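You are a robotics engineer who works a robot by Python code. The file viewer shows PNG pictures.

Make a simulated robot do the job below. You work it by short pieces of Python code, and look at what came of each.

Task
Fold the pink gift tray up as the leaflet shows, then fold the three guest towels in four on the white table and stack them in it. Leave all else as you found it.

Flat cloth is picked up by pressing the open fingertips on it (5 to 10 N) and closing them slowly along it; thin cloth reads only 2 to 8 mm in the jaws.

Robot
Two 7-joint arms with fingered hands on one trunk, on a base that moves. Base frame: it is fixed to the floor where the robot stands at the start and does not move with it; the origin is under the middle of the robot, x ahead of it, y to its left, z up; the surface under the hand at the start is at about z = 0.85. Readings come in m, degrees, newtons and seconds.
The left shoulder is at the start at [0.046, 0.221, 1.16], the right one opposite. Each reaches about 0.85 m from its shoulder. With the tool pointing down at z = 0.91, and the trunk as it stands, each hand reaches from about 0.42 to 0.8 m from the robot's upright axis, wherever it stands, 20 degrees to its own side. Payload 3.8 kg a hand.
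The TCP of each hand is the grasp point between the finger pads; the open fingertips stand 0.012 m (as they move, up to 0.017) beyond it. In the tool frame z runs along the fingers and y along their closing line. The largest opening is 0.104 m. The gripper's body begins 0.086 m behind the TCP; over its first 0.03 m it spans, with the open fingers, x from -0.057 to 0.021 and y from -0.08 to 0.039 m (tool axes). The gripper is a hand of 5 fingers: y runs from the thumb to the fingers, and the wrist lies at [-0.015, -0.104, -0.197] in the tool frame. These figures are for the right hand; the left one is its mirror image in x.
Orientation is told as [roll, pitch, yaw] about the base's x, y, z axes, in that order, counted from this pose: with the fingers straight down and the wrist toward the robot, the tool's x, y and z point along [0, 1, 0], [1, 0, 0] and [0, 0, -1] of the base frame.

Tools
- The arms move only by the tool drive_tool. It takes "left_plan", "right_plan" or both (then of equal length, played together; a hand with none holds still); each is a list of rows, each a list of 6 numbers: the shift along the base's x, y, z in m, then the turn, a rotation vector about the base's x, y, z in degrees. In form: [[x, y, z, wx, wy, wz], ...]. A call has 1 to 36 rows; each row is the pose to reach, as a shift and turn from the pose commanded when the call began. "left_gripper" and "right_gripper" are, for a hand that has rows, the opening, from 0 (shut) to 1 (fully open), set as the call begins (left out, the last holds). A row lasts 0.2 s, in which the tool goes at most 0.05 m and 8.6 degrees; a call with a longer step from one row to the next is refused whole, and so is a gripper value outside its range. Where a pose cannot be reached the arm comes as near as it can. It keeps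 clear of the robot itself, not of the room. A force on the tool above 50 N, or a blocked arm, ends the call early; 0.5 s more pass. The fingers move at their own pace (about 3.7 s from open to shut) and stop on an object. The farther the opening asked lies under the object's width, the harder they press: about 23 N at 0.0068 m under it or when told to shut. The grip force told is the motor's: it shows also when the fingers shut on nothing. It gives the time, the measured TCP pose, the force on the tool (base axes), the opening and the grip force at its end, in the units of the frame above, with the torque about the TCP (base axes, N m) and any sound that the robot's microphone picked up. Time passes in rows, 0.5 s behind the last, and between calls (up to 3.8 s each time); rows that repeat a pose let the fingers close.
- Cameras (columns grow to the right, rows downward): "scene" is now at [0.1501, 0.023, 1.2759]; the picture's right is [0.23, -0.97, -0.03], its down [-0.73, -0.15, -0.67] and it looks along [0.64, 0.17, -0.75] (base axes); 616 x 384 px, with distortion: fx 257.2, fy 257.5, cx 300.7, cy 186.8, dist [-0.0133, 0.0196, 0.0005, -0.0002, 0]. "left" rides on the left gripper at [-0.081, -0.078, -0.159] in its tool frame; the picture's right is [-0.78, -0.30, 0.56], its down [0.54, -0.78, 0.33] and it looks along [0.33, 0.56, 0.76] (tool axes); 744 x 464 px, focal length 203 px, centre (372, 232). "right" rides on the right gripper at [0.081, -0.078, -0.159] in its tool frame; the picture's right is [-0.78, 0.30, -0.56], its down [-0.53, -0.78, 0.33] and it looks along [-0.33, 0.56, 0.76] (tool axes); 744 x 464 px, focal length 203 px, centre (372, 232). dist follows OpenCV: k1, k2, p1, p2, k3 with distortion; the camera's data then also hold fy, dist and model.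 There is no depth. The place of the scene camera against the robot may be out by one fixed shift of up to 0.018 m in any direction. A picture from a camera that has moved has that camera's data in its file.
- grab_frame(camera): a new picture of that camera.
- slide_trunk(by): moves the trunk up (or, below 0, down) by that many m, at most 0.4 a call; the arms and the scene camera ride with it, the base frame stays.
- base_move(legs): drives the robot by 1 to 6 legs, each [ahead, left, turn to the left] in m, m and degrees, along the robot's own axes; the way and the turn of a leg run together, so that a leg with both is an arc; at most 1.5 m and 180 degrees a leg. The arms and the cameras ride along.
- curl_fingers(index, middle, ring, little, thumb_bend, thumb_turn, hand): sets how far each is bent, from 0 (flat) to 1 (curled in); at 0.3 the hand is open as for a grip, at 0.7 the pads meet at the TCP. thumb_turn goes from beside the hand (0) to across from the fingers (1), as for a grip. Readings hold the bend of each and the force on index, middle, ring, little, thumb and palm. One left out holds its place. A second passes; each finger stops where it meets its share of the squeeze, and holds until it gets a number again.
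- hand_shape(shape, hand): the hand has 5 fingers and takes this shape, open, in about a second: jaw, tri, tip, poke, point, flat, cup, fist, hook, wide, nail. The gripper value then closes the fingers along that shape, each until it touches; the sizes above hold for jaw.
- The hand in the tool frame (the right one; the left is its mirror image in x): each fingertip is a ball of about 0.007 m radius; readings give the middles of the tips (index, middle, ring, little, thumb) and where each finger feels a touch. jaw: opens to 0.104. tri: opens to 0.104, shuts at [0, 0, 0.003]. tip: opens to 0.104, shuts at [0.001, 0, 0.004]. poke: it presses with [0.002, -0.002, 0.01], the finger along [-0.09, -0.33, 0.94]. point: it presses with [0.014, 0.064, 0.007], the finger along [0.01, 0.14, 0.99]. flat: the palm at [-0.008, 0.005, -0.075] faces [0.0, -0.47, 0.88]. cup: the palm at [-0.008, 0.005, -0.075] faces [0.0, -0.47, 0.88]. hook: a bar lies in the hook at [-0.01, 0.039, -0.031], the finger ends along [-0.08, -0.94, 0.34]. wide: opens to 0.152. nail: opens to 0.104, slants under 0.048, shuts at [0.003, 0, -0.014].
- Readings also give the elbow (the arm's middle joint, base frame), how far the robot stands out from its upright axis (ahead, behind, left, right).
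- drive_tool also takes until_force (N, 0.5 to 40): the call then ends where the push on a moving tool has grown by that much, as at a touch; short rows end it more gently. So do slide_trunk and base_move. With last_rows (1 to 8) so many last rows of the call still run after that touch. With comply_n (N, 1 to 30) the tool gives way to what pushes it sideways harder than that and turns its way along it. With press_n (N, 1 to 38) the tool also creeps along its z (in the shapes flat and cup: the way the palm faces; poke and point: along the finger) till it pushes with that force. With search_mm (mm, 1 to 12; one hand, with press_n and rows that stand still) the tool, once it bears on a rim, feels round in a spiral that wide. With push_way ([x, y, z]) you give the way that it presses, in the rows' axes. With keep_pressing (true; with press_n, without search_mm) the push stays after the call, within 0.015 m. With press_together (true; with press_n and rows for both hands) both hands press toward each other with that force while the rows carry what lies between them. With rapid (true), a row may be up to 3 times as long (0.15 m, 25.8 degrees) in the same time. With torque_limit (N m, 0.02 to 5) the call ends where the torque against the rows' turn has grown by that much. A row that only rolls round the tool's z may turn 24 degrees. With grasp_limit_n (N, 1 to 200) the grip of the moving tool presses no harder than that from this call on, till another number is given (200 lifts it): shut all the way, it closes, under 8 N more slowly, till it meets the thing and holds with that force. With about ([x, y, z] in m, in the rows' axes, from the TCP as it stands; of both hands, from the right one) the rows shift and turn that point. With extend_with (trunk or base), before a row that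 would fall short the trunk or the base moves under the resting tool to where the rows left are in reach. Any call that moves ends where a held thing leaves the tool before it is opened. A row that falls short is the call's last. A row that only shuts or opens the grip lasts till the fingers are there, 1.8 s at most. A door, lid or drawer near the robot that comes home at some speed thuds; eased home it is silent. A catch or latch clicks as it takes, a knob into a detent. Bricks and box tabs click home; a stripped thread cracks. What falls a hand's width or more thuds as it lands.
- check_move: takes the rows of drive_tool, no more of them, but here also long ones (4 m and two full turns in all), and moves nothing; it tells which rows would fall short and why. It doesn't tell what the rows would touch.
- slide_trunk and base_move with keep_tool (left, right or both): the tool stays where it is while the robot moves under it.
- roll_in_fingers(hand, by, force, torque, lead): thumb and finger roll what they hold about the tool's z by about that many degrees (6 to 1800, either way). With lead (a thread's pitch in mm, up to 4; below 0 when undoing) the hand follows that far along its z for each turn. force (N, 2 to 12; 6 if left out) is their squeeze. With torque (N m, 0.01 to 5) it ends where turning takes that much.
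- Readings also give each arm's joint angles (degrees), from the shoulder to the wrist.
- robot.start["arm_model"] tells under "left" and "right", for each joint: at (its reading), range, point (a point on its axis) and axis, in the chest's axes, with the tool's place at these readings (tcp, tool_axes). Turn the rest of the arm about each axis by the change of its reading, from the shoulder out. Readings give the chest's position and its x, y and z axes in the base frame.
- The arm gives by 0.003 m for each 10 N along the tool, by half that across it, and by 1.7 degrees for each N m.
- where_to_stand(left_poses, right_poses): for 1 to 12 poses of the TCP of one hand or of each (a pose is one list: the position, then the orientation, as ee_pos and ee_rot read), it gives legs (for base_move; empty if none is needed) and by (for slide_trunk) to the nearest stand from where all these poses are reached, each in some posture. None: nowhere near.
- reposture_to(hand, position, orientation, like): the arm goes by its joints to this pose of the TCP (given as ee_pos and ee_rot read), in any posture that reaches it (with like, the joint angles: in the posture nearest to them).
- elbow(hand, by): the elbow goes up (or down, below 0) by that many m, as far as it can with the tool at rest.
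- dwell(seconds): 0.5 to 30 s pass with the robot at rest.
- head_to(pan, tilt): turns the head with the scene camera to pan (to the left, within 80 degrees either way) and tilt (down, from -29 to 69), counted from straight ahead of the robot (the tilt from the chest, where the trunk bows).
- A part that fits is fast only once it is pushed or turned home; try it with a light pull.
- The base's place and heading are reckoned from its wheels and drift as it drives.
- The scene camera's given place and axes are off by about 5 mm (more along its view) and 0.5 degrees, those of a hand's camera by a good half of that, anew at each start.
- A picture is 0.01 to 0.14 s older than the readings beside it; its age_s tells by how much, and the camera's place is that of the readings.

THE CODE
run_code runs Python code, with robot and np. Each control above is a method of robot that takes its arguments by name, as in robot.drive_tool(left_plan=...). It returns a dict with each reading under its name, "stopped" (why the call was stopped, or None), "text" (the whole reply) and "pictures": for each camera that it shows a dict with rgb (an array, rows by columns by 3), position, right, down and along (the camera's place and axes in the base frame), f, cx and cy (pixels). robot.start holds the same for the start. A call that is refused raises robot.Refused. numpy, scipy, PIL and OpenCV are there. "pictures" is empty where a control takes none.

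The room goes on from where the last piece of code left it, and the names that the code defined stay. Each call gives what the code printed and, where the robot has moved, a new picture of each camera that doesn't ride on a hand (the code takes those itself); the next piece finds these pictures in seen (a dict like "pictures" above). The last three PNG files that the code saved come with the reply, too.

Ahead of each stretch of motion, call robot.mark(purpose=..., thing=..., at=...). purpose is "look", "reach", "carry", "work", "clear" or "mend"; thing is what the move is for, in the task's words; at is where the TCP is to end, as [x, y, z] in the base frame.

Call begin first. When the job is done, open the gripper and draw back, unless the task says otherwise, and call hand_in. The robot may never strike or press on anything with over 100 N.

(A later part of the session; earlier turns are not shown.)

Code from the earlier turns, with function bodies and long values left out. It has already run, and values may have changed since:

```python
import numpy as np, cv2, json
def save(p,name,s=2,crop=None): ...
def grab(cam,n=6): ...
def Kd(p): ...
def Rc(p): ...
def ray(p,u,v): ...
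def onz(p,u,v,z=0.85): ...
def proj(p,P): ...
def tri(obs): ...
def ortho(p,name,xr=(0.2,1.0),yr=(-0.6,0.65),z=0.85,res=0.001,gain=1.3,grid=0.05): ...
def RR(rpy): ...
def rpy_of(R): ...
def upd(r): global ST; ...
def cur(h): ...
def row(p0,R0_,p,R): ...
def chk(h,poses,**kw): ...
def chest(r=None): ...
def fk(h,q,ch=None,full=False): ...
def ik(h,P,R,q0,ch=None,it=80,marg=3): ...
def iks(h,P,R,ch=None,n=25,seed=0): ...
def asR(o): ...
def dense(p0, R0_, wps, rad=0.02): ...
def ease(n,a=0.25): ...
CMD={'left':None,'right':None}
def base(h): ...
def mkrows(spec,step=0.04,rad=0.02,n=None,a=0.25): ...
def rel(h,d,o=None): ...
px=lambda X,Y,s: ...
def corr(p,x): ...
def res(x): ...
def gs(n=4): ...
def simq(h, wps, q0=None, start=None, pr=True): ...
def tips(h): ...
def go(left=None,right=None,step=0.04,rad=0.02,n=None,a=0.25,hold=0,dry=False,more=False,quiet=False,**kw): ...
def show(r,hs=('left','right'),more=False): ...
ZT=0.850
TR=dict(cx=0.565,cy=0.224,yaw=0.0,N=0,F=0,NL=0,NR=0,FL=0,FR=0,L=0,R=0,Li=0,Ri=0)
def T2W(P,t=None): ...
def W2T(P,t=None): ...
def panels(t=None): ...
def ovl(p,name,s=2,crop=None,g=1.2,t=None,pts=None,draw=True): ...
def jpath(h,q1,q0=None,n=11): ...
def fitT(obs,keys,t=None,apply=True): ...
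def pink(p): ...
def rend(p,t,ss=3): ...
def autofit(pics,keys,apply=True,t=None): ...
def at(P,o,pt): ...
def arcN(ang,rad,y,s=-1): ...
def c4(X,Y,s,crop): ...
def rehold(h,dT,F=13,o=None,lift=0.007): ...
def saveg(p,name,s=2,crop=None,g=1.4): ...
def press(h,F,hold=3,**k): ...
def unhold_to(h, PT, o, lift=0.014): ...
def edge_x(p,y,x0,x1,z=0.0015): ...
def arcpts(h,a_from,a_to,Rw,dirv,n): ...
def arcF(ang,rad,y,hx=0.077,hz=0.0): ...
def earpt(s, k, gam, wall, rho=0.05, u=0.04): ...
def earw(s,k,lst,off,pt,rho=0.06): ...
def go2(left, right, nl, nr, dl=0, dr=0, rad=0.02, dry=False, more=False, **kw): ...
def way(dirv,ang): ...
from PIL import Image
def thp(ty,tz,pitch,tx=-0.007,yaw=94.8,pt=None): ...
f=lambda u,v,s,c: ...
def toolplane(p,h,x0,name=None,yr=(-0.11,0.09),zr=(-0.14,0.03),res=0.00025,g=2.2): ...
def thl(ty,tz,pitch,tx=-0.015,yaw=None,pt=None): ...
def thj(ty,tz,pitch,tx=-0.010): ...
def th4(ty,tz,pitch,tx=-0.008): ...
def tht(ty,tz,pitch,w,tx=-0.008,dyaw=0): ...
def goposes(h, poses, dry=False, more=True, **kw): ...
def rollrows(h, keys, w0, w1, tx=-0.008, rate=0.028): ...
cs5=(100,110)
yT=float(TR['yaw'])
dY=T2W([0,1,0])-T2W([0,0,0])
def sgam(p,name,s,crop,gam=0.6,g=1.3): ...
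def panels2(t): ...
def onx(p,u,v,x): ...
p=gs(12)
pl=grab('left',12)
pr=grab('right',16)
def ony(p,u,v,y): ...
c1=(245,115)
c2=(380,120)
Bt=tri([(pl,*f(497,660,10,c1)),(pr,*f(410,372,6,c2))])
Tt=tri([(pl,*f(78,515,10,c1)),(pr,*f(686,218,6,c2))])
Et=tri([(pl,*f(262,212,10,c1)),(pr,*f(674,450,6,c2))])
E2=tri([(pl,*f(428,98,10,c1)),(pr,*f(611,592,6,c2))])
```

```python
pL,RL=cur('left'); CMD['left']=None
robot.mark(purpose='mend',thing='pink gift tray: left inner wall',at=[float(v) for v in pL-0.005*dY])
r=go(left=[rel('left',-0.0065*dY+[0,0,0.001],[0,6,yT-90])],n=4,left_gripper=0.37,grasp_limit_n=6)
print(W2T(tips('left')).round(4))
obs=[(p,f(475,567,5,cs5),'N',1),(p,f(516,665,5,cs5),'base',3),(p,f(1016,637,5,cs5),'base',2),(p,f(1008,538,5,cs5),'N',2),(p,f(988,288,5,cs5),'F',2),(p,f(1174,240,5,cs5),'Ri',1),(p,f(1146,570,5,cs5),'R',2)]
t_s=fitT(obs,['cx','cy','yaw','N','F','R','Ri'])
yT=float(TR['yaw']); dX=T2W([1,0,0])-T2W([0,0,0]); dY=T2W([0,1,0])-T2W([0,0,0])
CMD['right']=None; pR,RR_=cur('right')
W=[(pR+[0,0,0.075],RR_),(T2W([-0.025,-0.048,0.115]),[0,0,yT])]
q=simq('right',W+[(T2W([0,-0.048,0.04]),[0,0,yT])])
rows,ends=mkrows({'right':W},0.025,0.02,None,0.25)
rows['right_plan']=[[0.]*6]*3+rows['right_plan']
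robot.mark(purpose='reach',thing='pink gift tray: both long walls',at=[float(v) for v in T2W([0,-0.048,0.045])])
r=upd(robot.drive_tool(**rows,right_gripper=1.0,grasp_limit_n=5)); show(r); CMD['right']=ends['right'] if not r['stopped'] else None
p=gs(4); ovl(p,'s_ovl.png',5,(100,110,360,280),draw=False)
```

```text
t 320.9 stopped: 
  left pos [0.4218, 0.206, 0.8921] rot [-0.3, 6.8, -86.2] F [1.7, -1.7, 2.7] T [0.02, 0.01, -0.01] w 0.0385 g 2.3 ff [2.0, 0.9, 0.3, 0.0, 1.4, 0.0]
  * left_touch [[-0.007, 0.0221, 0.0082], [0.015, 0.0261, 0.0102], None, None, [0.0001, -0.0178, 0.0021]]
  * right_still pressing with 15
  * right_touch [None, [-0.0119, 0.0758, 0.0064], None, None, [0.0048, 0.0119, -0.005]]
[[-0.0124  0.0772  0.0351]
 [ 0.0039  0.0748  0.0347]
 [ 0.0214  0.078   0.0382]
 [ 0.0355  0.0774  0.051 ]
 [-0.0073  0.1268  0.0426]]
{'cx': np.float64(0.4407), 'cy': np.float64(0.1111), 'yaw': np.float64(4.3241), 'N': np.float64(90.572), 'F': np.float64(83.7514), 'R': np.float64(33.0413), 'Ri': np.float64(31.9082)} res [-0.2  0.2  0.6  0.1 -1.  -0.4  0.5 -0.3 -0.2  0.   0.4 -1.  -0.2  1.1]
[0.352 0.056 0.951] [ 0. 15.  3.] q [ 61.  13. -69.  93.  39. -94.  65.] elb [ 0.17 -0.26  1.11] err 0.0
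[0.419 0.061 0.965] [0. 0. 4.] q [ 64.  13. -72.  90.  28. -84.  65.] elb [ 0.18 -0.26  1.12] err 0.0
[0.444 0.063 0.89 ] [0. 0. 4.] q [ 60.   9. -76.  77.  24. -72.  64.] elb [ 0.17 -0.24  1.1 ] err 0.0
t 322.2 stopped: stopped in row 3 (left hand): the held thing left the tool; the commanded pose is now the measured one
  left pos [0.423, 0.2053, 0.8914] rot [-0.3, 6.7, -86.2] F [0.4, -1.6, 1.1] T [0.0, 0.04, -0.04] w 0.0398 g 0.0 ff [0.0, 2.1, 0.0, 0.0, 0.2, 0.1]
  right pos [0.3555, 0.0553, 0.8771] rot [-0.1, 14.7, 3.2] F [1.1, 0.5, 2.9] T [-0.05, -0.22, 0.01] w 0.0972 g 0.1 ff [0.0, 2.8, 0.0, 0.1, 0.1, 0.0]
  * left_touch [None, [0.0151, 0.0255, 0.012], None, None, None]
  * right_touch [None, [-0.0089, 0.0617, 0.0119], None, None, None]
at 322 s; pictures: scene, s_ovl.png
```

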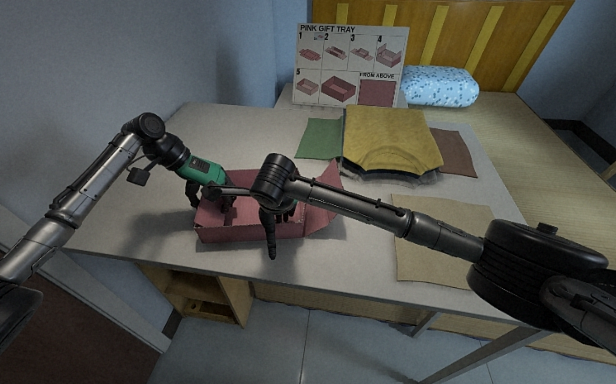

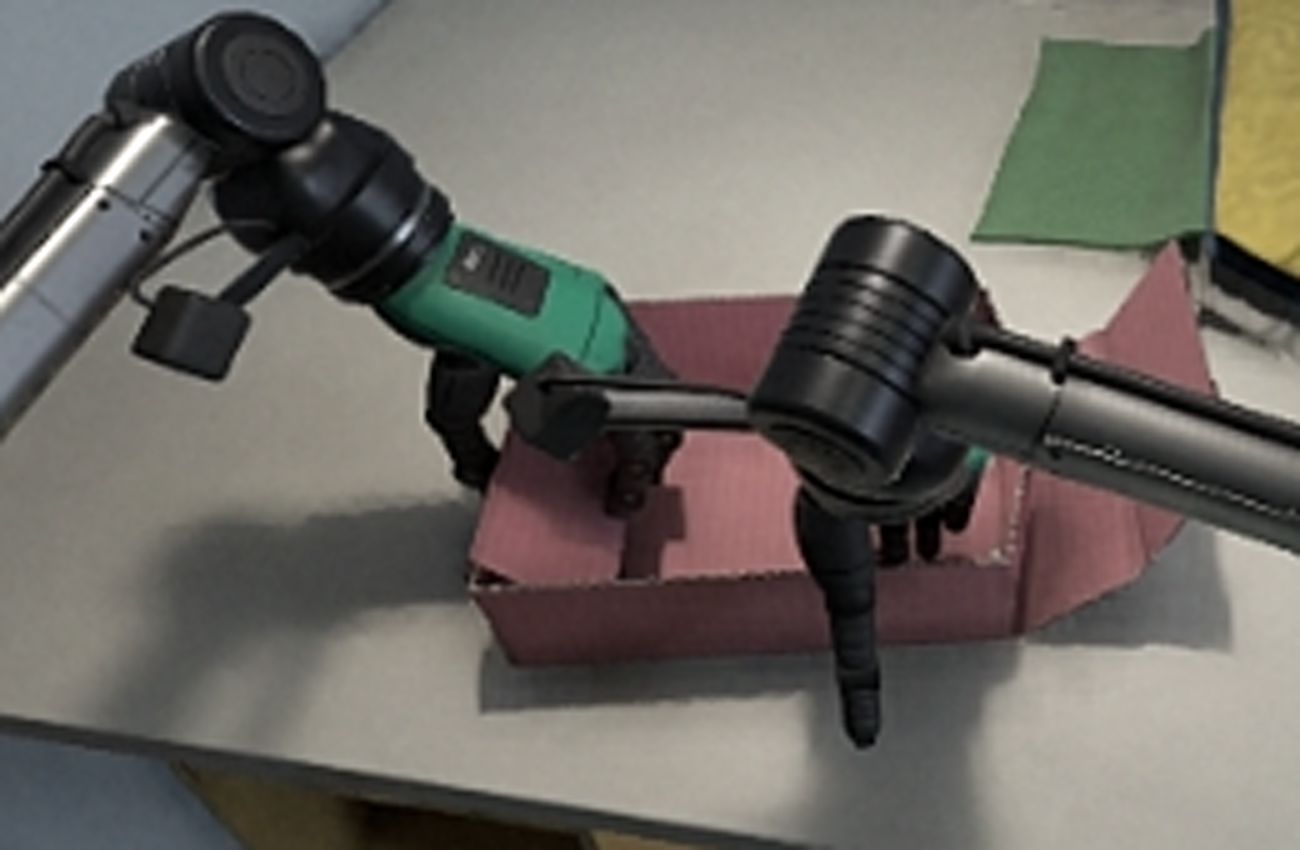

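```python
CMD['right']=None; CMD['left']=None; pR,RR_=cur('right')
W=[(pR+[0,0,0.07],RR_),(T2W([-0.01,-0.048,0.105]),[0,0,yT])]
r=go(right=W,step=0.028,rad=0.025)
if not r['stopped']:
    r=upd(robot.curl_fingers(index=0.02,middle=0.02,ring=0.02,little=0.02,thumb_bend=0.02,thumb_turn=1.0,hand='right')); show(r,more=True)
print(W2T(tips('right')).round(4))
p=gs(4); ovl(p,'s_ovl.png',5,(100,110,360,280))
pl=grab('left',4); sgam(pl,'l_full.png',3,(200,20,560,380),0.8,1.3)
pr=grab('right',4); ovl(pr,'r_full.png',2,None,1.4)
```

```text
t 324.4 stopped: 
  right pos [0.4324, 0.0625, 0.9533] rot [0.1, 1.0, 4.5] F [-0.5, 0.2, 0.1] T [-0.03, -0.06, -0.02] w 0.1009 g 0.1 ff [0.1, 0.0, 0.1, 0.0, 0.1, 0.1]
  * left_touch [None, [0.0145, 0.0237, 0.0118], None, None, [0.0005, -0.0213, 0.0021]]
t 325.7 stopped: 
  left pos [0.4231, 0.2053, 0.8913] rot [-0.4, 6.7, -86.3] F [0.2, -0.5, 0.4] T [0.04, 0.08, -0.08] w 0.0385 g 0.1 ff [0.1, 1.5, 0.0, 0.0, 1.4, 0.1]
    q [41.8, 28.6, -27.1, 72.3, 67.6, -89.9, -69.6] elb [0.112, 0.3481, 1.067] tips [[-0.0063, 0.027, 0.0037], [0.0112, 0.027, 0.0033], [0.0279, 0.0278, -0.0002], [0.0434, 0.0282, -0.0121], [0.0001, -0.0277, 0.0032]] bend [0.55, 0.55, 0.55, 0.56, 0.55, 1.0]
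  right pos [0.4324, 0.0626, 0.9527] rot [0.1, 1.0, 4.4] F [-0.4, 0.2, 0.0] T [-0.03, -0.05, -0.02] w 0.1191 g 0.0 ff [0.0, 0.1, 0.0, 0.1, 0.1, 0.1]
    q [63.4, 11.4, -71.9, 85.6, 28.4, -81.3, 63.0] elb [0.1829, -0.252, 1.1198] tips [[0.0078, 0.0578, 0.0026], [-0.0094, 0.0725, -0.001], [-0.0298, 0.0746, -0.005], [-0.0454, 0.0527, -0.017], [0.002, -0.0755, -0.0058]] bend [0.3, 0.22, 0.19, 0.34, 0.0, 0.98]
  * left_mean force [0.31, -0.28, 0.22]
  * left_touch [None, [0.0164, 0.0254, 0.0121], None, None, [0.0001, -0.0198, 0.0026]]
  * right_mean force [-0.43, 0.21, 0.08]
[[ 0.0458 -0.0398  0.0991]
 [ 0.0605 -0.057   0.1024]
 [ 0.0627 -0.0774  0.1063]
 [ 0.0411 -0.0931  0.1187]
 [-0.0874 -0.0458  0.1098]]
at 326 s; pictures: scene, s_ovl.png, l_full.png, r_full.png
```

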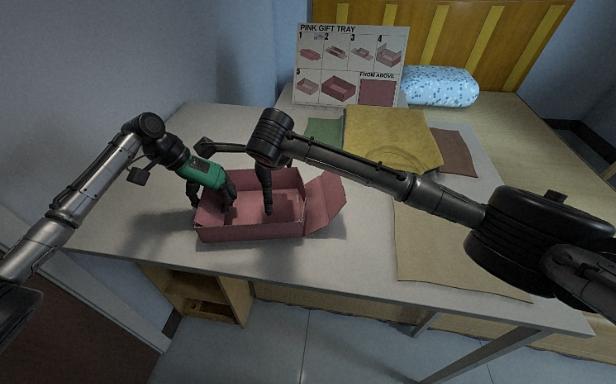

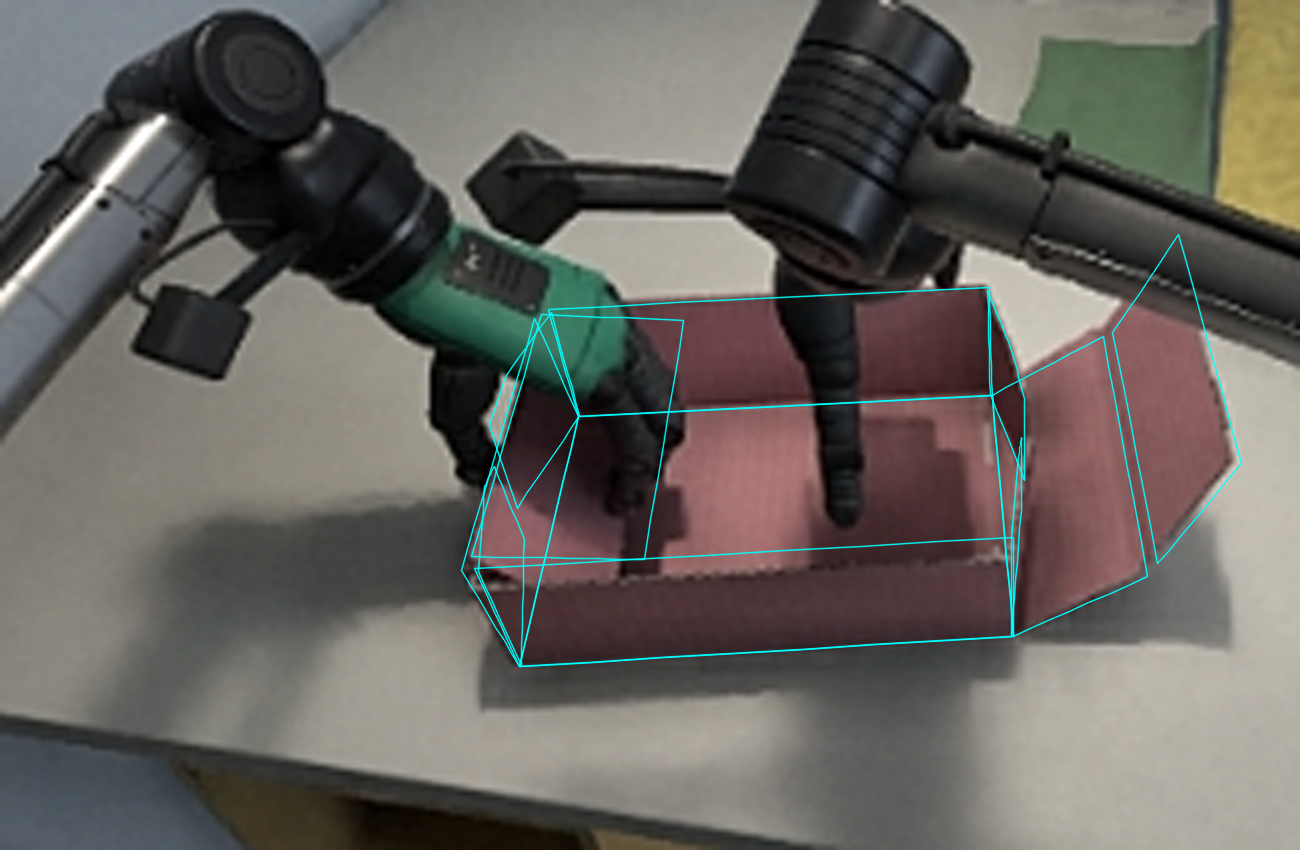

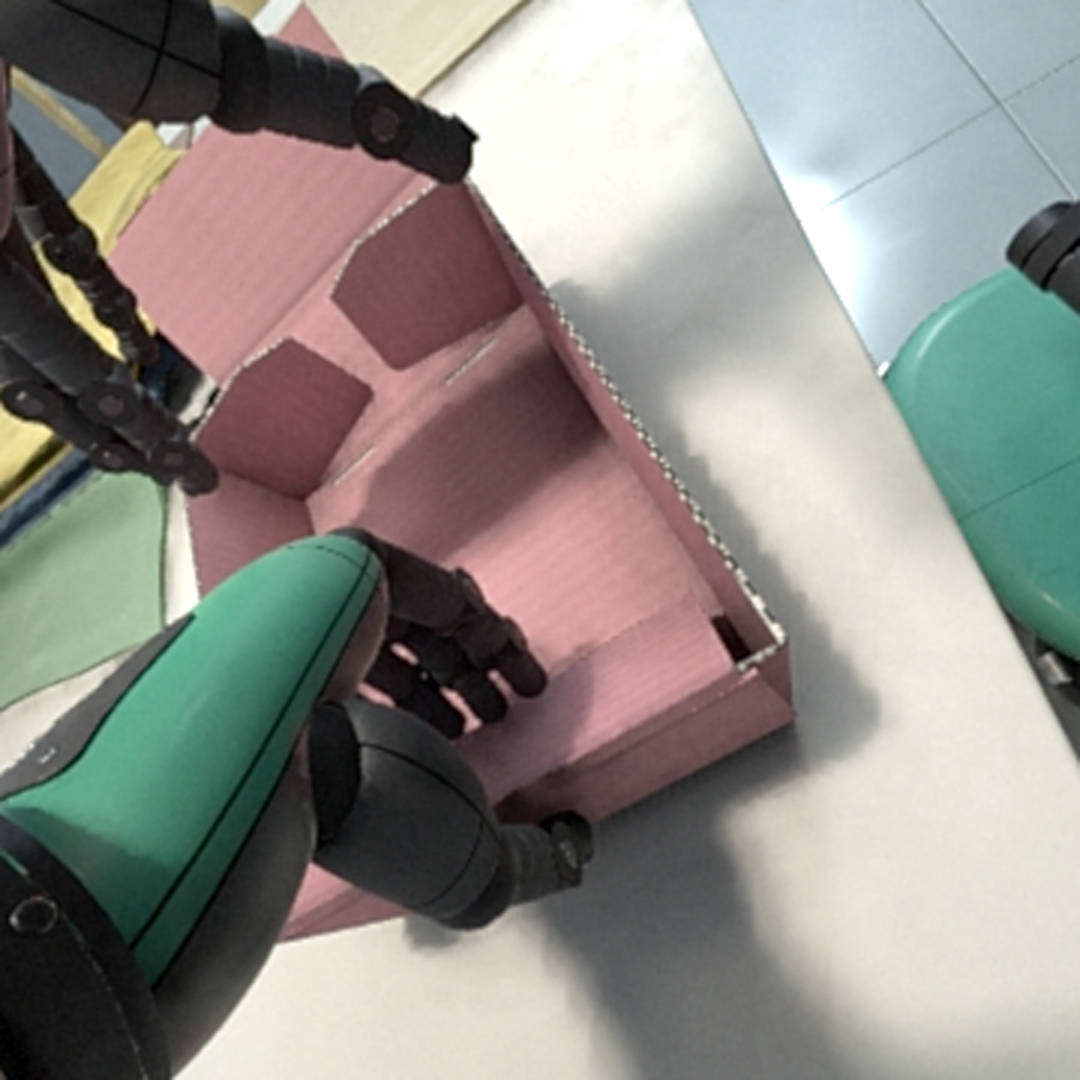

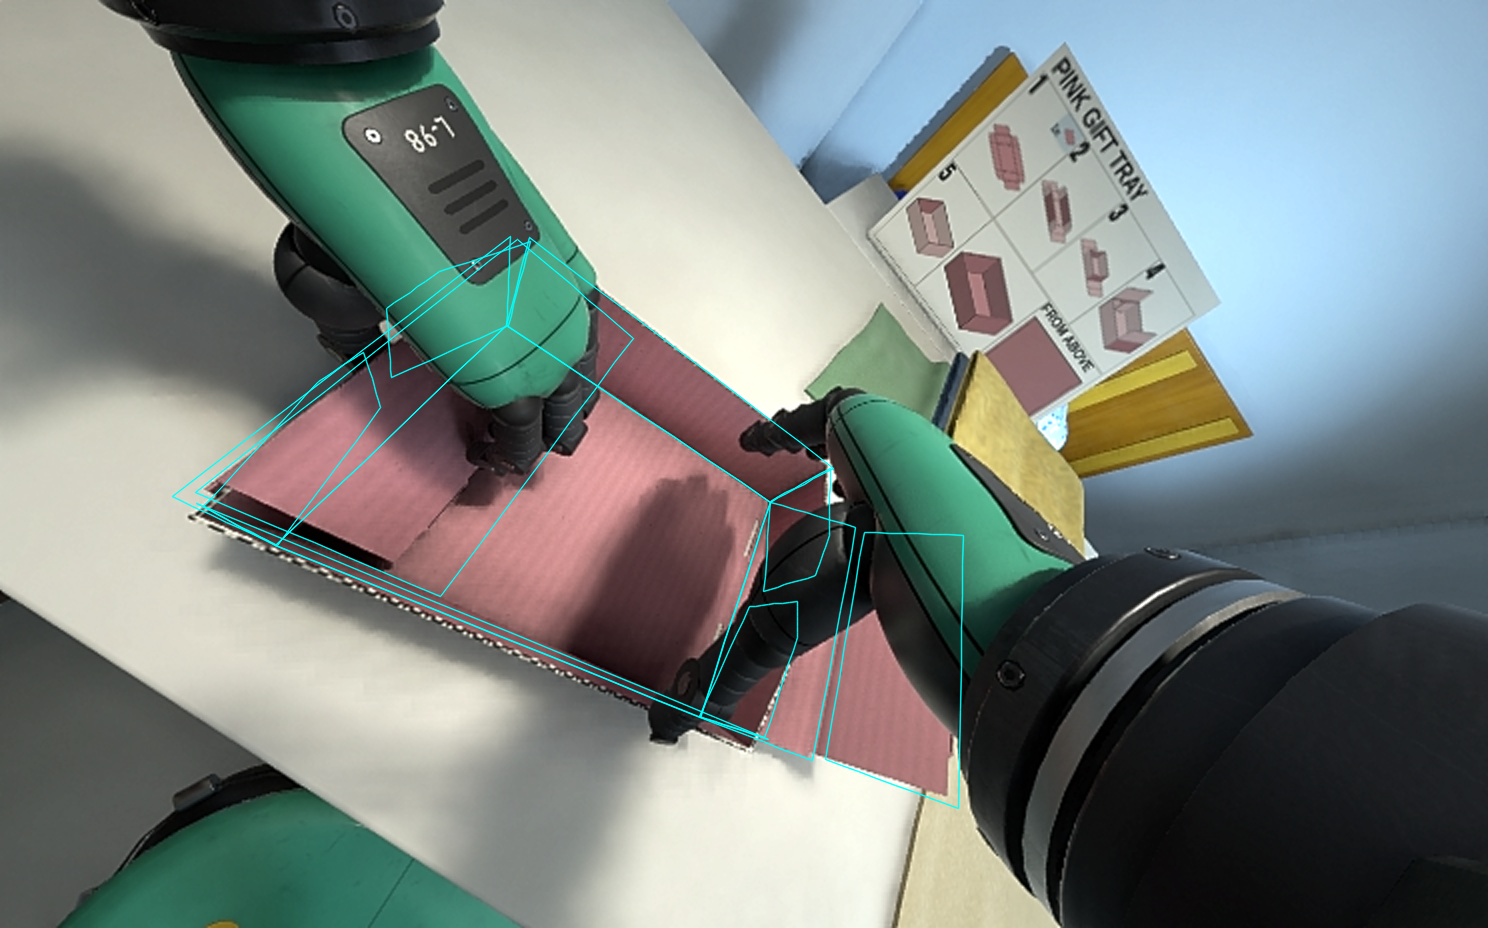

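```python
r=upd(robot.curl_fingers(index=0.0,middle=0.0,ring=0.0,little=0.0,hand='right')); show(r,('right',),more=True)
print(W2T(tips('right')).round(4)); print(r['text'][-400:])
p=gs(4); ovl(p,'s_ovl.png',5,(100,110,360,280),draw=False)
pl=grab('left',4); sgam(pl,'l_full.png',3,(130,20,560,380),0.8,1.3)
```

```text
t 327.0 stopped: 
  right pos [0.4326, 0.0626, 0.9526] rot [0.1, 1.0, 4.4] F [-0.3, 0.2, 0.1] T [-0.03, -0.03, -0.02] w 0.124 g 0.0 ff [0.1, 0.0, 0.0, 0.0, 0.1, 0.0]
    q [63.4, 11.4, -71.9, 85.6, 28.4, -81.3, 63.0] elb [0.1829, -0.252, 1.1198] tips [[0.0086, 0.0631, 0.0007], [-0.0098, 0.0886, -0.0085], [-0.031, 0.0861, -0.0125], [-0.0467, 0.0566, -0.019], [0.002, -0.0755, -0.0058]] bend [0.28, 0.12, 0.1, 0.31, 0.04, 0.96]
  * left_mean force [0.72, -0.56, 0.59]
  * left_touch [None, [0.0153, 0.0236, 0.0108], None, None, [-0.0008, -0.0201, 0.0024]]
  * right_mean force [-0.42, 0.2, 0.08]
[[ 0.0513 -0.039   0.1008]
 [ 0.077  -0.0574  0.1095]
 [ 0.0746 -0.0786  0.1135]
 [ 0.0452 -0.0944  0.1205]
 [-0.0872 -0.0458  0.1097]]
0755, -0.0058]]
right_joint angles: [63.4, 11.4, -71.9, 85.6, 28.4, -81.3, 63.0]
right_elbow: [0.1829, -0.252, 1.1198]
trunk travel left (down, up): [-0.328, 0.129]
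robot x, y, heading: [-0.0996, 0.0011, 0.4]
stands out: [0.63, 0.36, 0.42, 0.32]
chest position: [-0.115, 0.0001, 1.2562]
chest axes: [[0.999, -0.0025, -0.0457], [0.0025, 1.0, 0.0], [0.0457, -0.0001, 0.999]]
head pan, tilt: [0.0, 42.0]
at 327 s; pictures: scene, s_ovl.png, l_full.png
```

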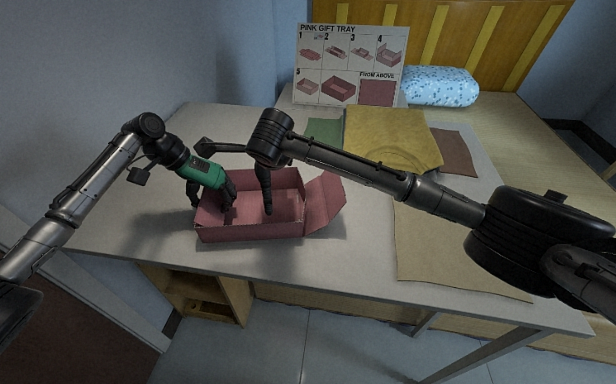

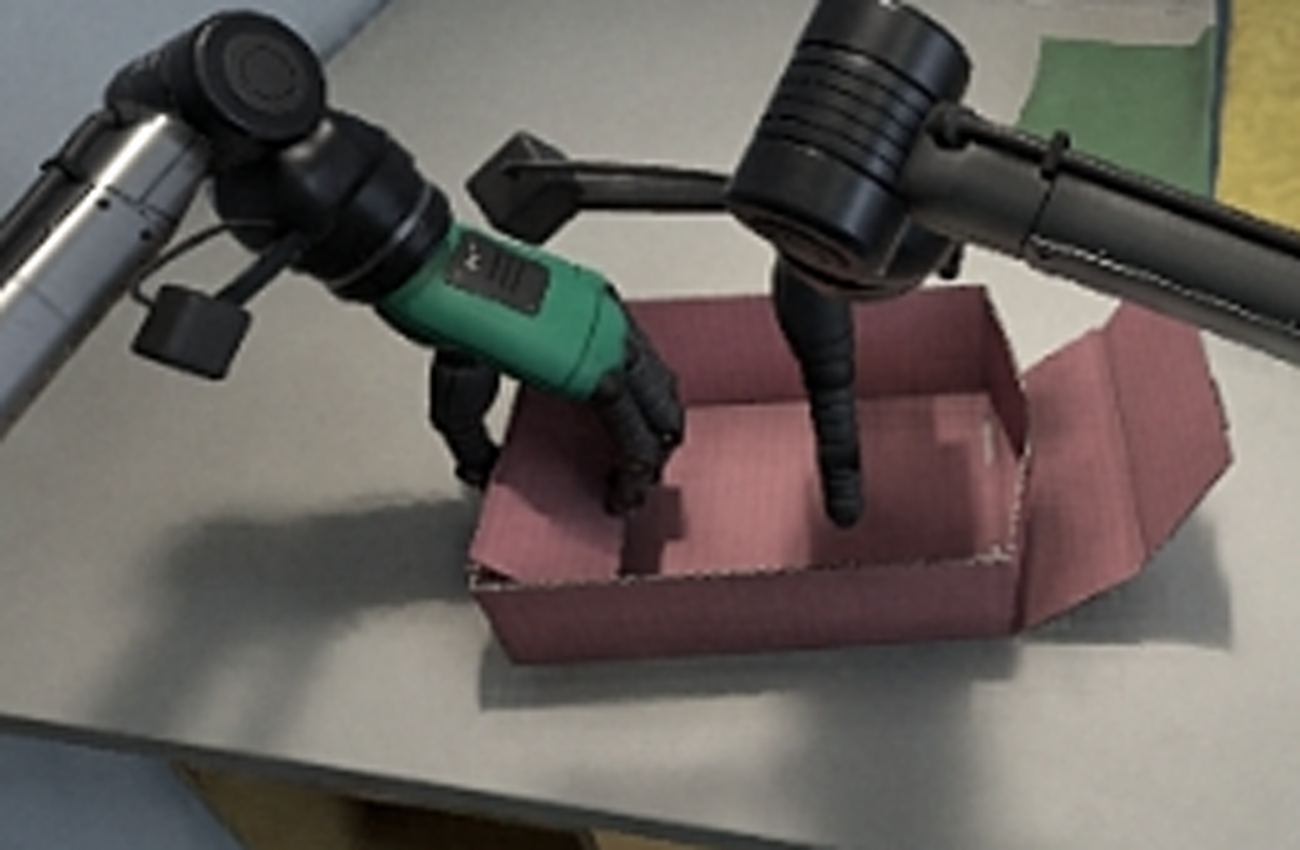

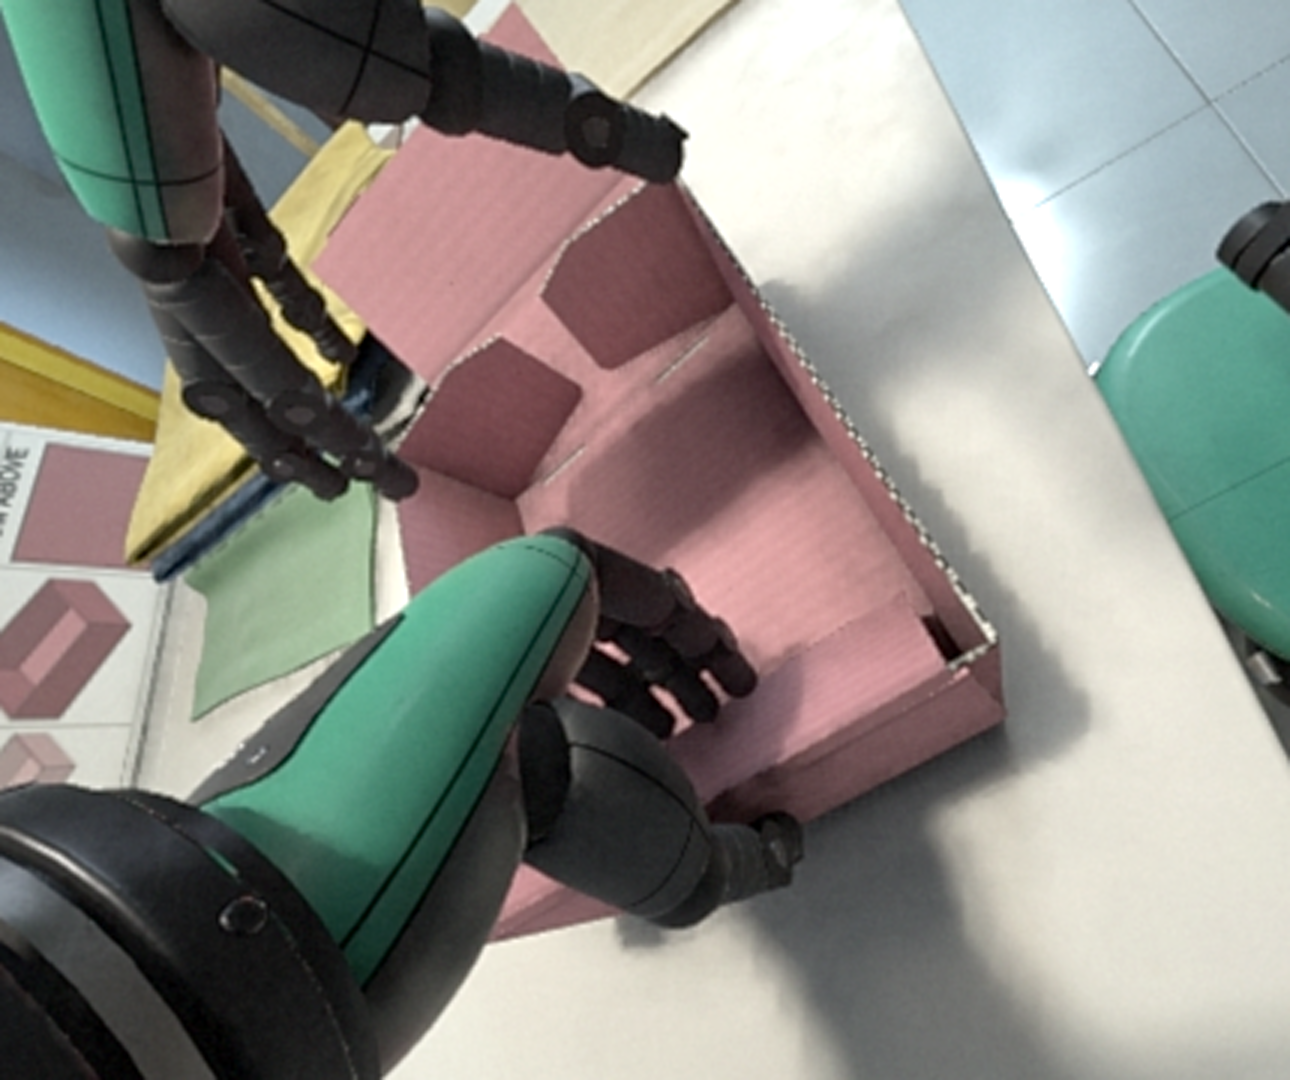

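```python
r=go(right=[(T2W([-0.009,-0.048,0.085]),[0,3,yT])],n=3,grasp_limit_n=10)
r=upd(robot.hand_shape(shape='wide',hand='right')); show(r,('right',),more=True)
r=upd(robot.curl_fingers(index=0.0,middle=0.0,ring=0.0,hand='right')); show(r,('right',),more=True)
print(W2T(tips('right')).round(4))
p=gs(4); ovl(p,'s_ovl.png',5,(100,110,360,280),draw=False)
pl=grab('left',4); sgam(pl,'l_full.png',3,(130,20,560,380),0.8,1.3)
```

```text
t 328.1 stopped: 
  right pos [0.4337, 0.0625, 0.9325] rot [0.2, 3.6, 4.5] F [-0.2, 0.1, 0.3] T [-0.02, 0.0, 0.0] w 0.1318 g 0.0 ff [0.0, 0.1, 0.0, 0.0, 0.1, 0.1]
  * left_touch [None, [0.0151, 0.0243, 0.0118], None, None, [-0.0002, -0.0202, 0.0023]]
t 329.0 stopped: 
  right pos [0.434, 0.0625, 0.9327] rot [0.2, 3.5, 4.5] F [-0.1, 0.1, 0.1] T [-0.02, 0.0, 0.0] w 0.1508 g 0.1 ff [0.0, 0.0, 0.0, 0.0, 0.0, 0.0]
    q [62.3, 10.3, -71.8, 82.0, 29.5, -79.6, 61.5] elb [0.1809, -0.2462, 1.115] tips [[0.0061, 0.0813, -0.0137], [-0.0105, 0.0862, -0.0136], [-0.0278, 0.0861, -0.0176], [-0.0452, 0.0768, -0.0372], [-0.0014, -0.0827, -0.0146]] bend [0.14, 0.14, 0.1, 0.0, 0.0, 1.0]
  * left_touch [None, [0.0146, 0.024, 0.0118], None, None, [-0.0003, -0.02, 0.0026]]
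t 330.3 stopped: 
  right pos [0.4339, 0.0624, 0.9327] rot [0.2, 3.5, 4.5] F [-0.3, 0.2, 0.1] T [-0.02, -0.03, -0.01] w 0.1602 g 0.0 ff [0.0, 0.0, 0.1, 0.0, 0.1, 0.0]
    q [62.3, 10.3, -71.8, 82.0, 29.5, -79.6, 61.5] elb [0.1809, -0.2462, 1.115] tips [[0.0102, 0.0912, -0.0204], [-0.0096, 0.0829, -0.0078], [-0.0315, 0.0882, -0.0169], [-0.0457, 0.0775, -0.0381], [0.0001, -0.0821, -0.0149]] bend [0.05, 0.16, 0.09, 0.0, 0.0, 1.0]
  * left_mean force [0.35, -0.55, 0.61]
  * left_touch [None, [0.0148, 0.0244, 0.0118], None, None, [0.0003, -0.0203, 0.0035]]
  * right_mean force [-0.16, 0.2, 0.15]
[[ 0.0818 -0.0376  0.0975]
 [ 0.0728 -0.0574  0.0854]
 [ 0.0787 -0.0793  0.0941]
 [ 0.0693 -0.0936  0.1158]
 [-0.0915 -0.0482  0.1026]]
at 330 s; pictures: scene, s_ovl.png, l_full.png
```

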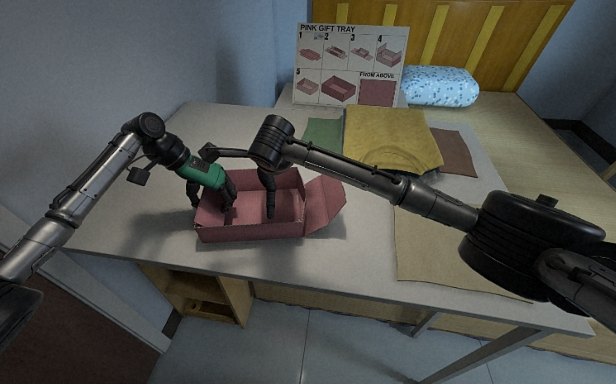

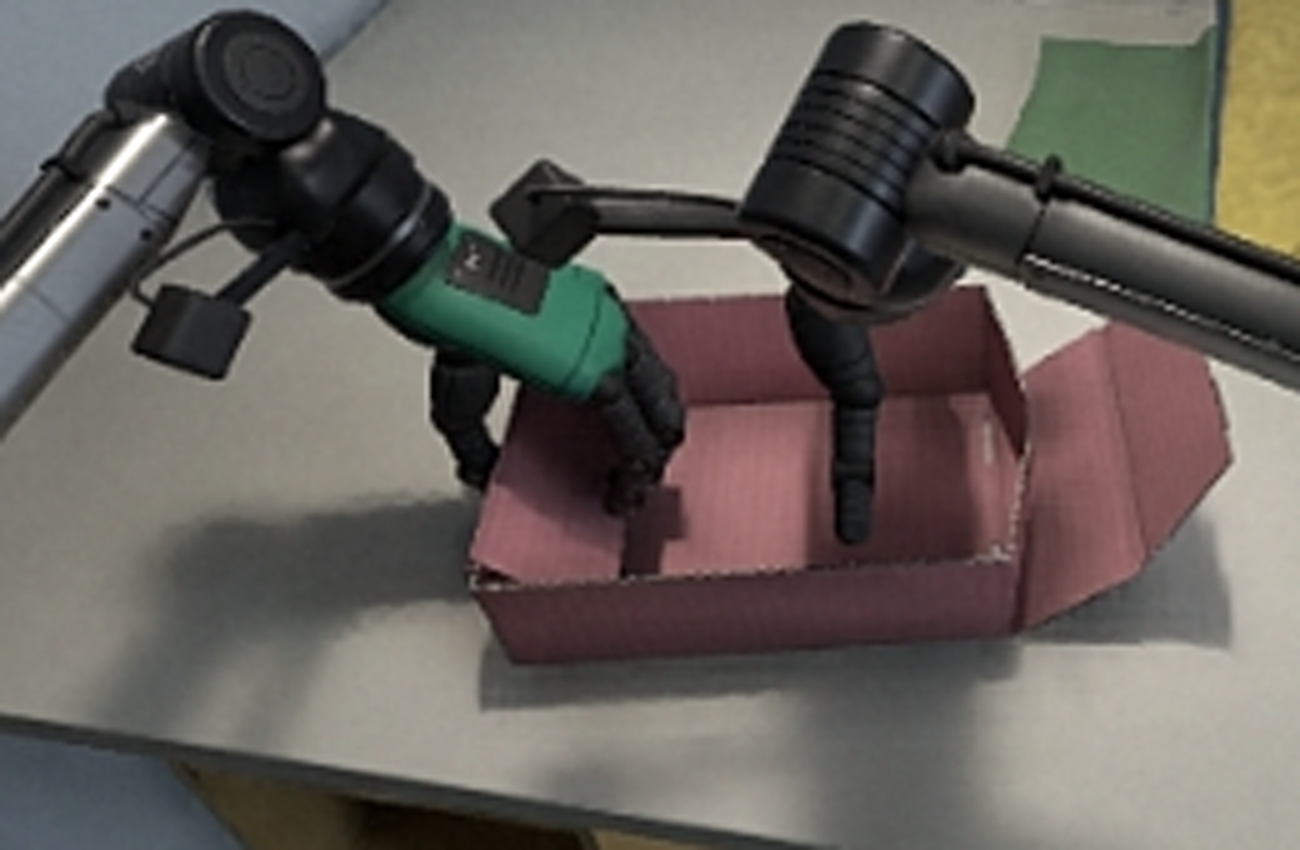

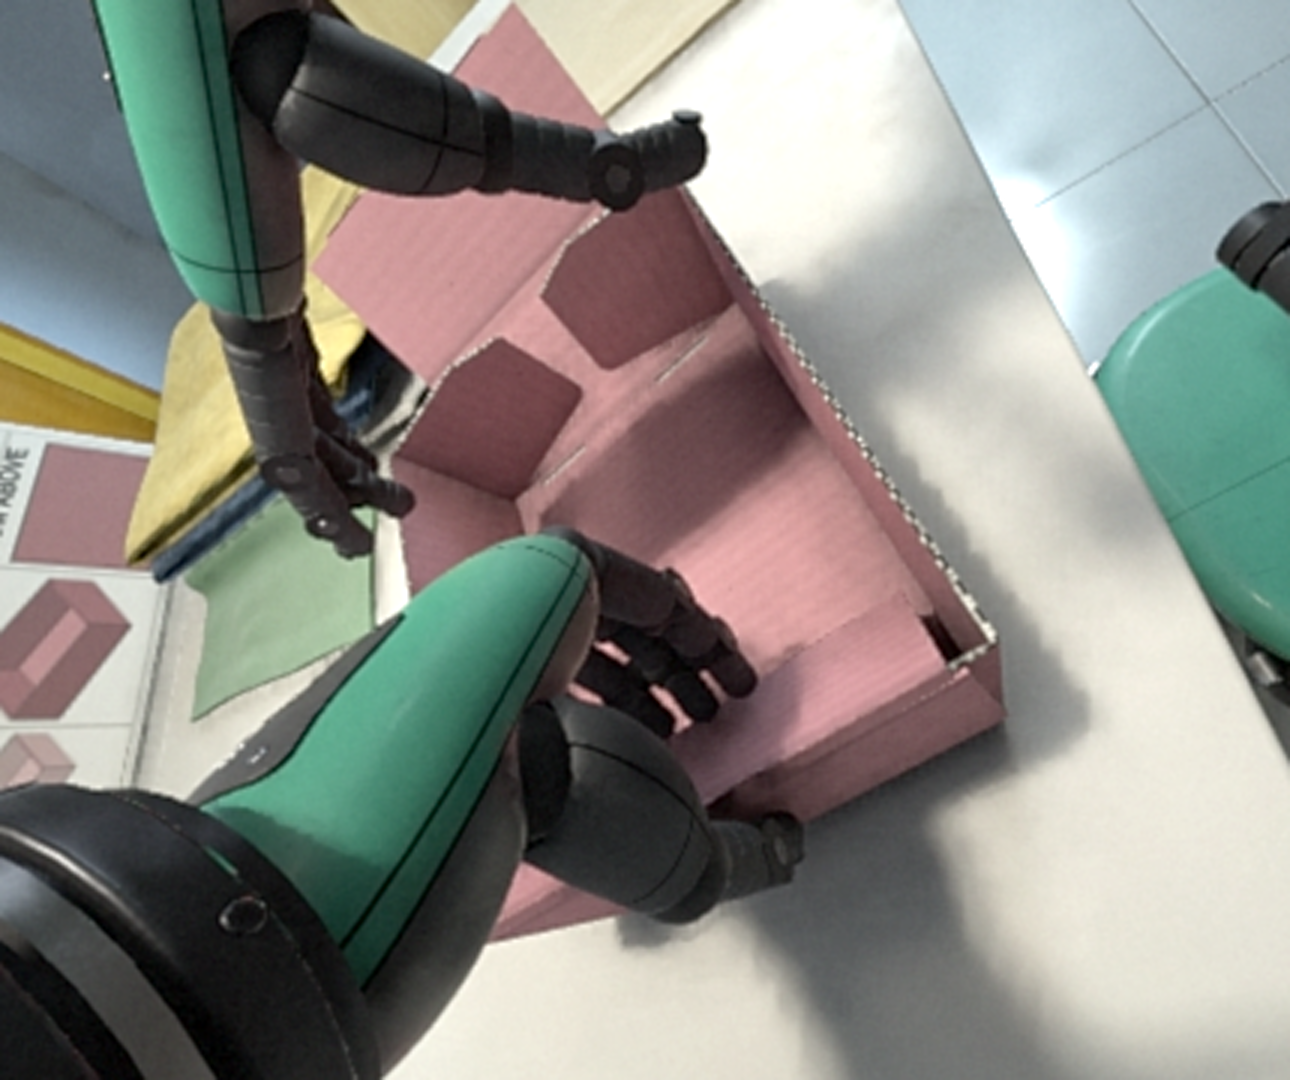

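```python
r=upd(robot.dwell(seconds=1.5)); show(r,('right',),more=True)
print(W2T(tips('right')).round(4))
pl=grab('left',6); p=gs(6)
def lplane(p,ty,name,xr=(-0.12,0.13),zr=(-0.01,0.19),res=0.0002):
    xs=np.arange(xr[1],xr[0],-res); zs=np.arange(zr[1],zr[0],-res); X,Z=np.meshgrid(xs,zs)
    uv=proj(p,T2W(np.stack([X.ravel(),np.full(X.size,ty),Z.ravel()],1))).astype(np.float32)
    im=cv2.remap(np.asarray(p['rgb']),uv[:,0].reshape(X.shape),uv[:,1].reshape(X.shape),cv2.INTER_CUBIC)
    im=np.clip(255*1.25*(im/255.)**0.7,0,255).astype(np.uint8); ov=im.copy()
    for x in np.arange(-0.12,0.13,0.02):
        u=int((xr[1]-x)/res); cv2.line(ov,(u,0),(u,im.shape[0]),(0,255,255),1); cv2.putText(im,'%.2f'%x,(u-15,12),0,0.4,(255,255,0),1)
    for z in np.arange(0,0.19,0.02):
        v=int((zr[1]-z)/res); cv2.line(ov,(0,v),(im.shape[1],v),(0,255,255),1); cv2.putText(im,'%.2f'%z,(2,v-2),0,0.4,(255,255,0),1)
    Image.fromarray(cv2.addWeighted(im,0.8,ov,0.2,0)).save(name)
lplane(pl,-0.048,'a.png')
```

```text
t 331.8 stopped: 
  right pos [0.4339, 0.0624, 0.9327] rot [0.2, 3.5, 4.5] F [-0.1, 0.2, 0.1] T [-0.03, 0.0, -0.01] w 0.1602 g 0.1 ff [0.1, 0.0, 0.1, 0.0, 0.0, 0.0]
    q [62.3, 10.3, -71.8, 82.0, 29.5, -79.6, 61.5] elb [0.1809, -0.2462, 1.115] tips [[0.0102, 0.0912, -0.0204], [-0.0101, 0.0917, -0.01], [-0.0322, 0.0956, -0.0232], [-0.0457, 0.0775, -0.0381], [0.0001, -0.0821, -0.0149]] bend [0.05, 0.11, 0.02, 0.0, 0.0, 1.0]
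  * left_mean force [0.5, -0.57, 0.51]
  * left_touch [None, [0.0147, 0.0239, 0.0119], None, None, [0.0012, -0.0198, 0.0023]]
  * right_mean force [-0.14, 0.2, 0.15]
[[ 0.0818 -0.0376  0.0975]
 [ 0.0817 -0.0579  0.087 ]
 [ 0.0864 -0.08    0.0999]
 [ 0.0693 -0.0936  0.1158]
 [-0.0915 -0.0482  0.1026]]
at 332 s; pictures: scene, a.png
```

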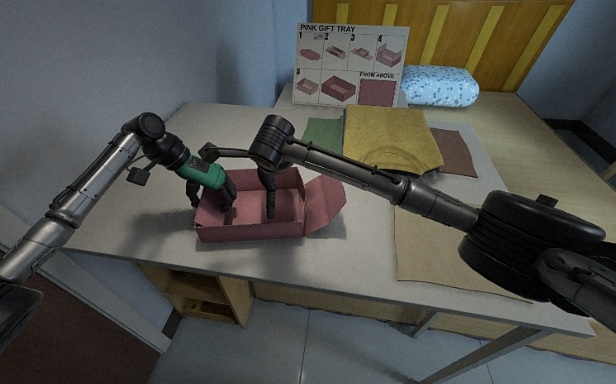

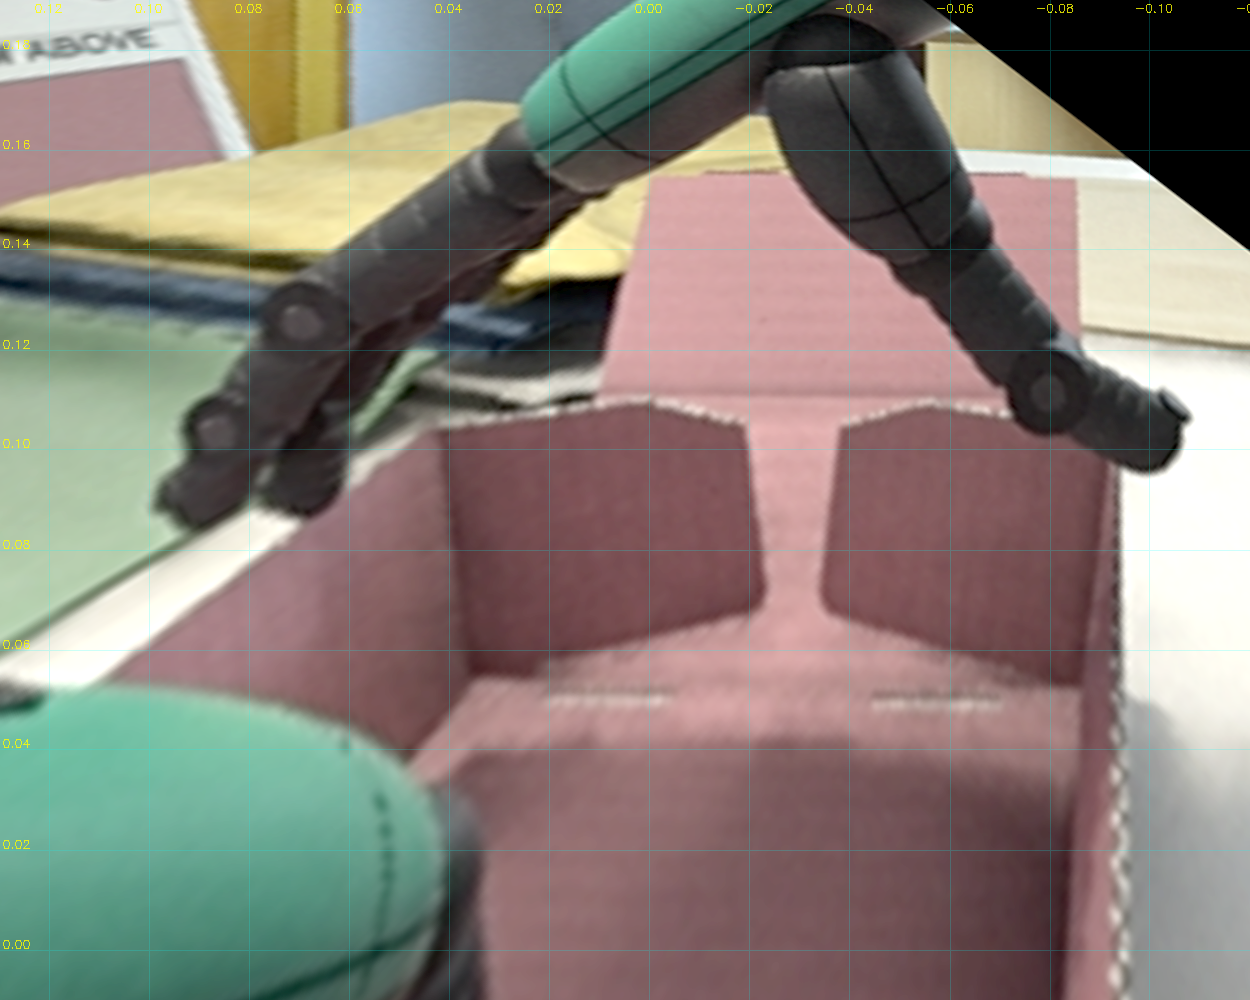

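```python
THw=np.array([0,-0.0821,-0.0149])
def thw(tx,tz,pitch,ty=-0.048): return at(T2W([tx,ty,tz]),[0,pitch,yT],THw)
robot.mark(purpose='reach',thing='pink gift tray: both long walls',at=[float(v) for v in thw(-0.082,0.077,0)[0]])
r=go(right=[thw(-0.091,0.088,-6)],n=3)
assert not r['stopped']
r=go(right=[rel('right',[0,0,-0.02])],n=5,until_force=2)
print(W2T(tips('right')).round(4))
if 'force on the tool' in (r['stopped'] or ''):
    r=go(right=[rel('right',0.009*dX)],n=4,press_n=2.5,push_way=[0,0,-1],more=True)
print(W2T(tips('right')).round(4)); show(r,('left',))
pl=grab('left',6); p=gs(6); lplane(pl,-0.055,'a.png'); ovl(p,'s_ovl.png',5,(100,110,360,280),draw=False)
```

```text
t 332.9 stopped: 
  right pos [0.4348, 0.0624, 0.9291] rot [-0.1, -5.1, 4.5] F [-0.2, 0.3, -0.1] T [-0.03, -0.02, -0.01] w 0.1602 g 0.1 ff [0.0, 0.0, 0.0, 0.1, 0.1, 0.0]
  * left_touch [None, [0.0135, 0.0236, 0.0104], None, None, [-0.0011, -0.0198, 0.0011]]
t 334.5 stopped: stopped in row 5 (right hand): the force on the tool changed by as much as was asked; the commanded pose now l
  right pos [0.4348, 0.0631, 0.9154] rot [-0.1, -4.9, 4.5] F [-0.3, 0.2, 0.6] T [-0.04, 0.05, -0.03] w 0.1607 g 0.4 ff [0.0, 0.1, 0.0, 0.0, 0.9, 0.0]
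  * left_touch [None, [0.0151, 0.0243, 0.0105], None, None, [-0.0002, -0.0203, 0.0016]]
  * right_touch [None, None, None, None, [-0.0012, -0.0765, -0.0114]]
[[ 0.0795 -0.0369  0.0935]
 [ 0.0925 -0.0582  0.0929]
 [ 0.0851 -0.0787  0.0983]
 [ 0.0645 -0.0928  0.1101]
 [-0.0946 -0.0474  0.074 ]]
t 335.8 stopped: 
  right pos [0.4434, 0.0633, 0.9149] rot [-0.1, -4.7, 4.5] F [-0.9, 0.0, 2.1] T [-0.04, 0.15, 0.0] w 0.1612 g 1.2 ff [0.1, 0.1, 0.0, 0.0, 2.3, 0.0]
    q [60.1, 11.8, -75.7, 83.9, 19.8, -74.2, 67.1] elb [0.1737, -0.2531, 1.1051] tips [[0.0102, 0.0912, -0.0204], [-0.0111, 0.1063, -0.02], [-0.0317, 0.097, -0.0246], [-0.0457, 0.0775, -0.0381], [0.0002, -0.084, -0.0158]] bend [0.05, 0.0, 0.0, 0.0, 0.0, 1.0]
  * left_touch [None, [0.0135, 0.024, 0.012], None, None, [0.0006, -0.0198, 0.0017]]
  * right_touch [None, None, None, None, [-0.001, -0.0774, -0.0116]]
[[ 0.0882 -0.0373  0.0927]
 [ 0.1034 -0.0586  0.0936]
 [ 0.0938 -0.0792  0.0974]
 [ 0.0733 -0.0932  0.1093]
 [-0.086  -0.0479  0.0738]]
t 335.8 stopped: 
  left pos [0.4231, 0.2055, 0.8916] rot [-0.3, 6.8, -86.2] F [0.8, 0.0, 0.4] T [0.02, 0.07, -0.04] w 0.0372 g 0.1 ff [0.0, 0.9, 0.0, 0.1, 0.8, 0.0]
  * left_touch [None, [0.0135, 0.024, 0.012], None, None, [0.0006, -0.0198, 0.0017]]
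  * right_touch [None, None, None, None, [-0.001, -0.0774, -0.0116]]
at 336 s; pictures: scene, a.png, s_ovl.png
```

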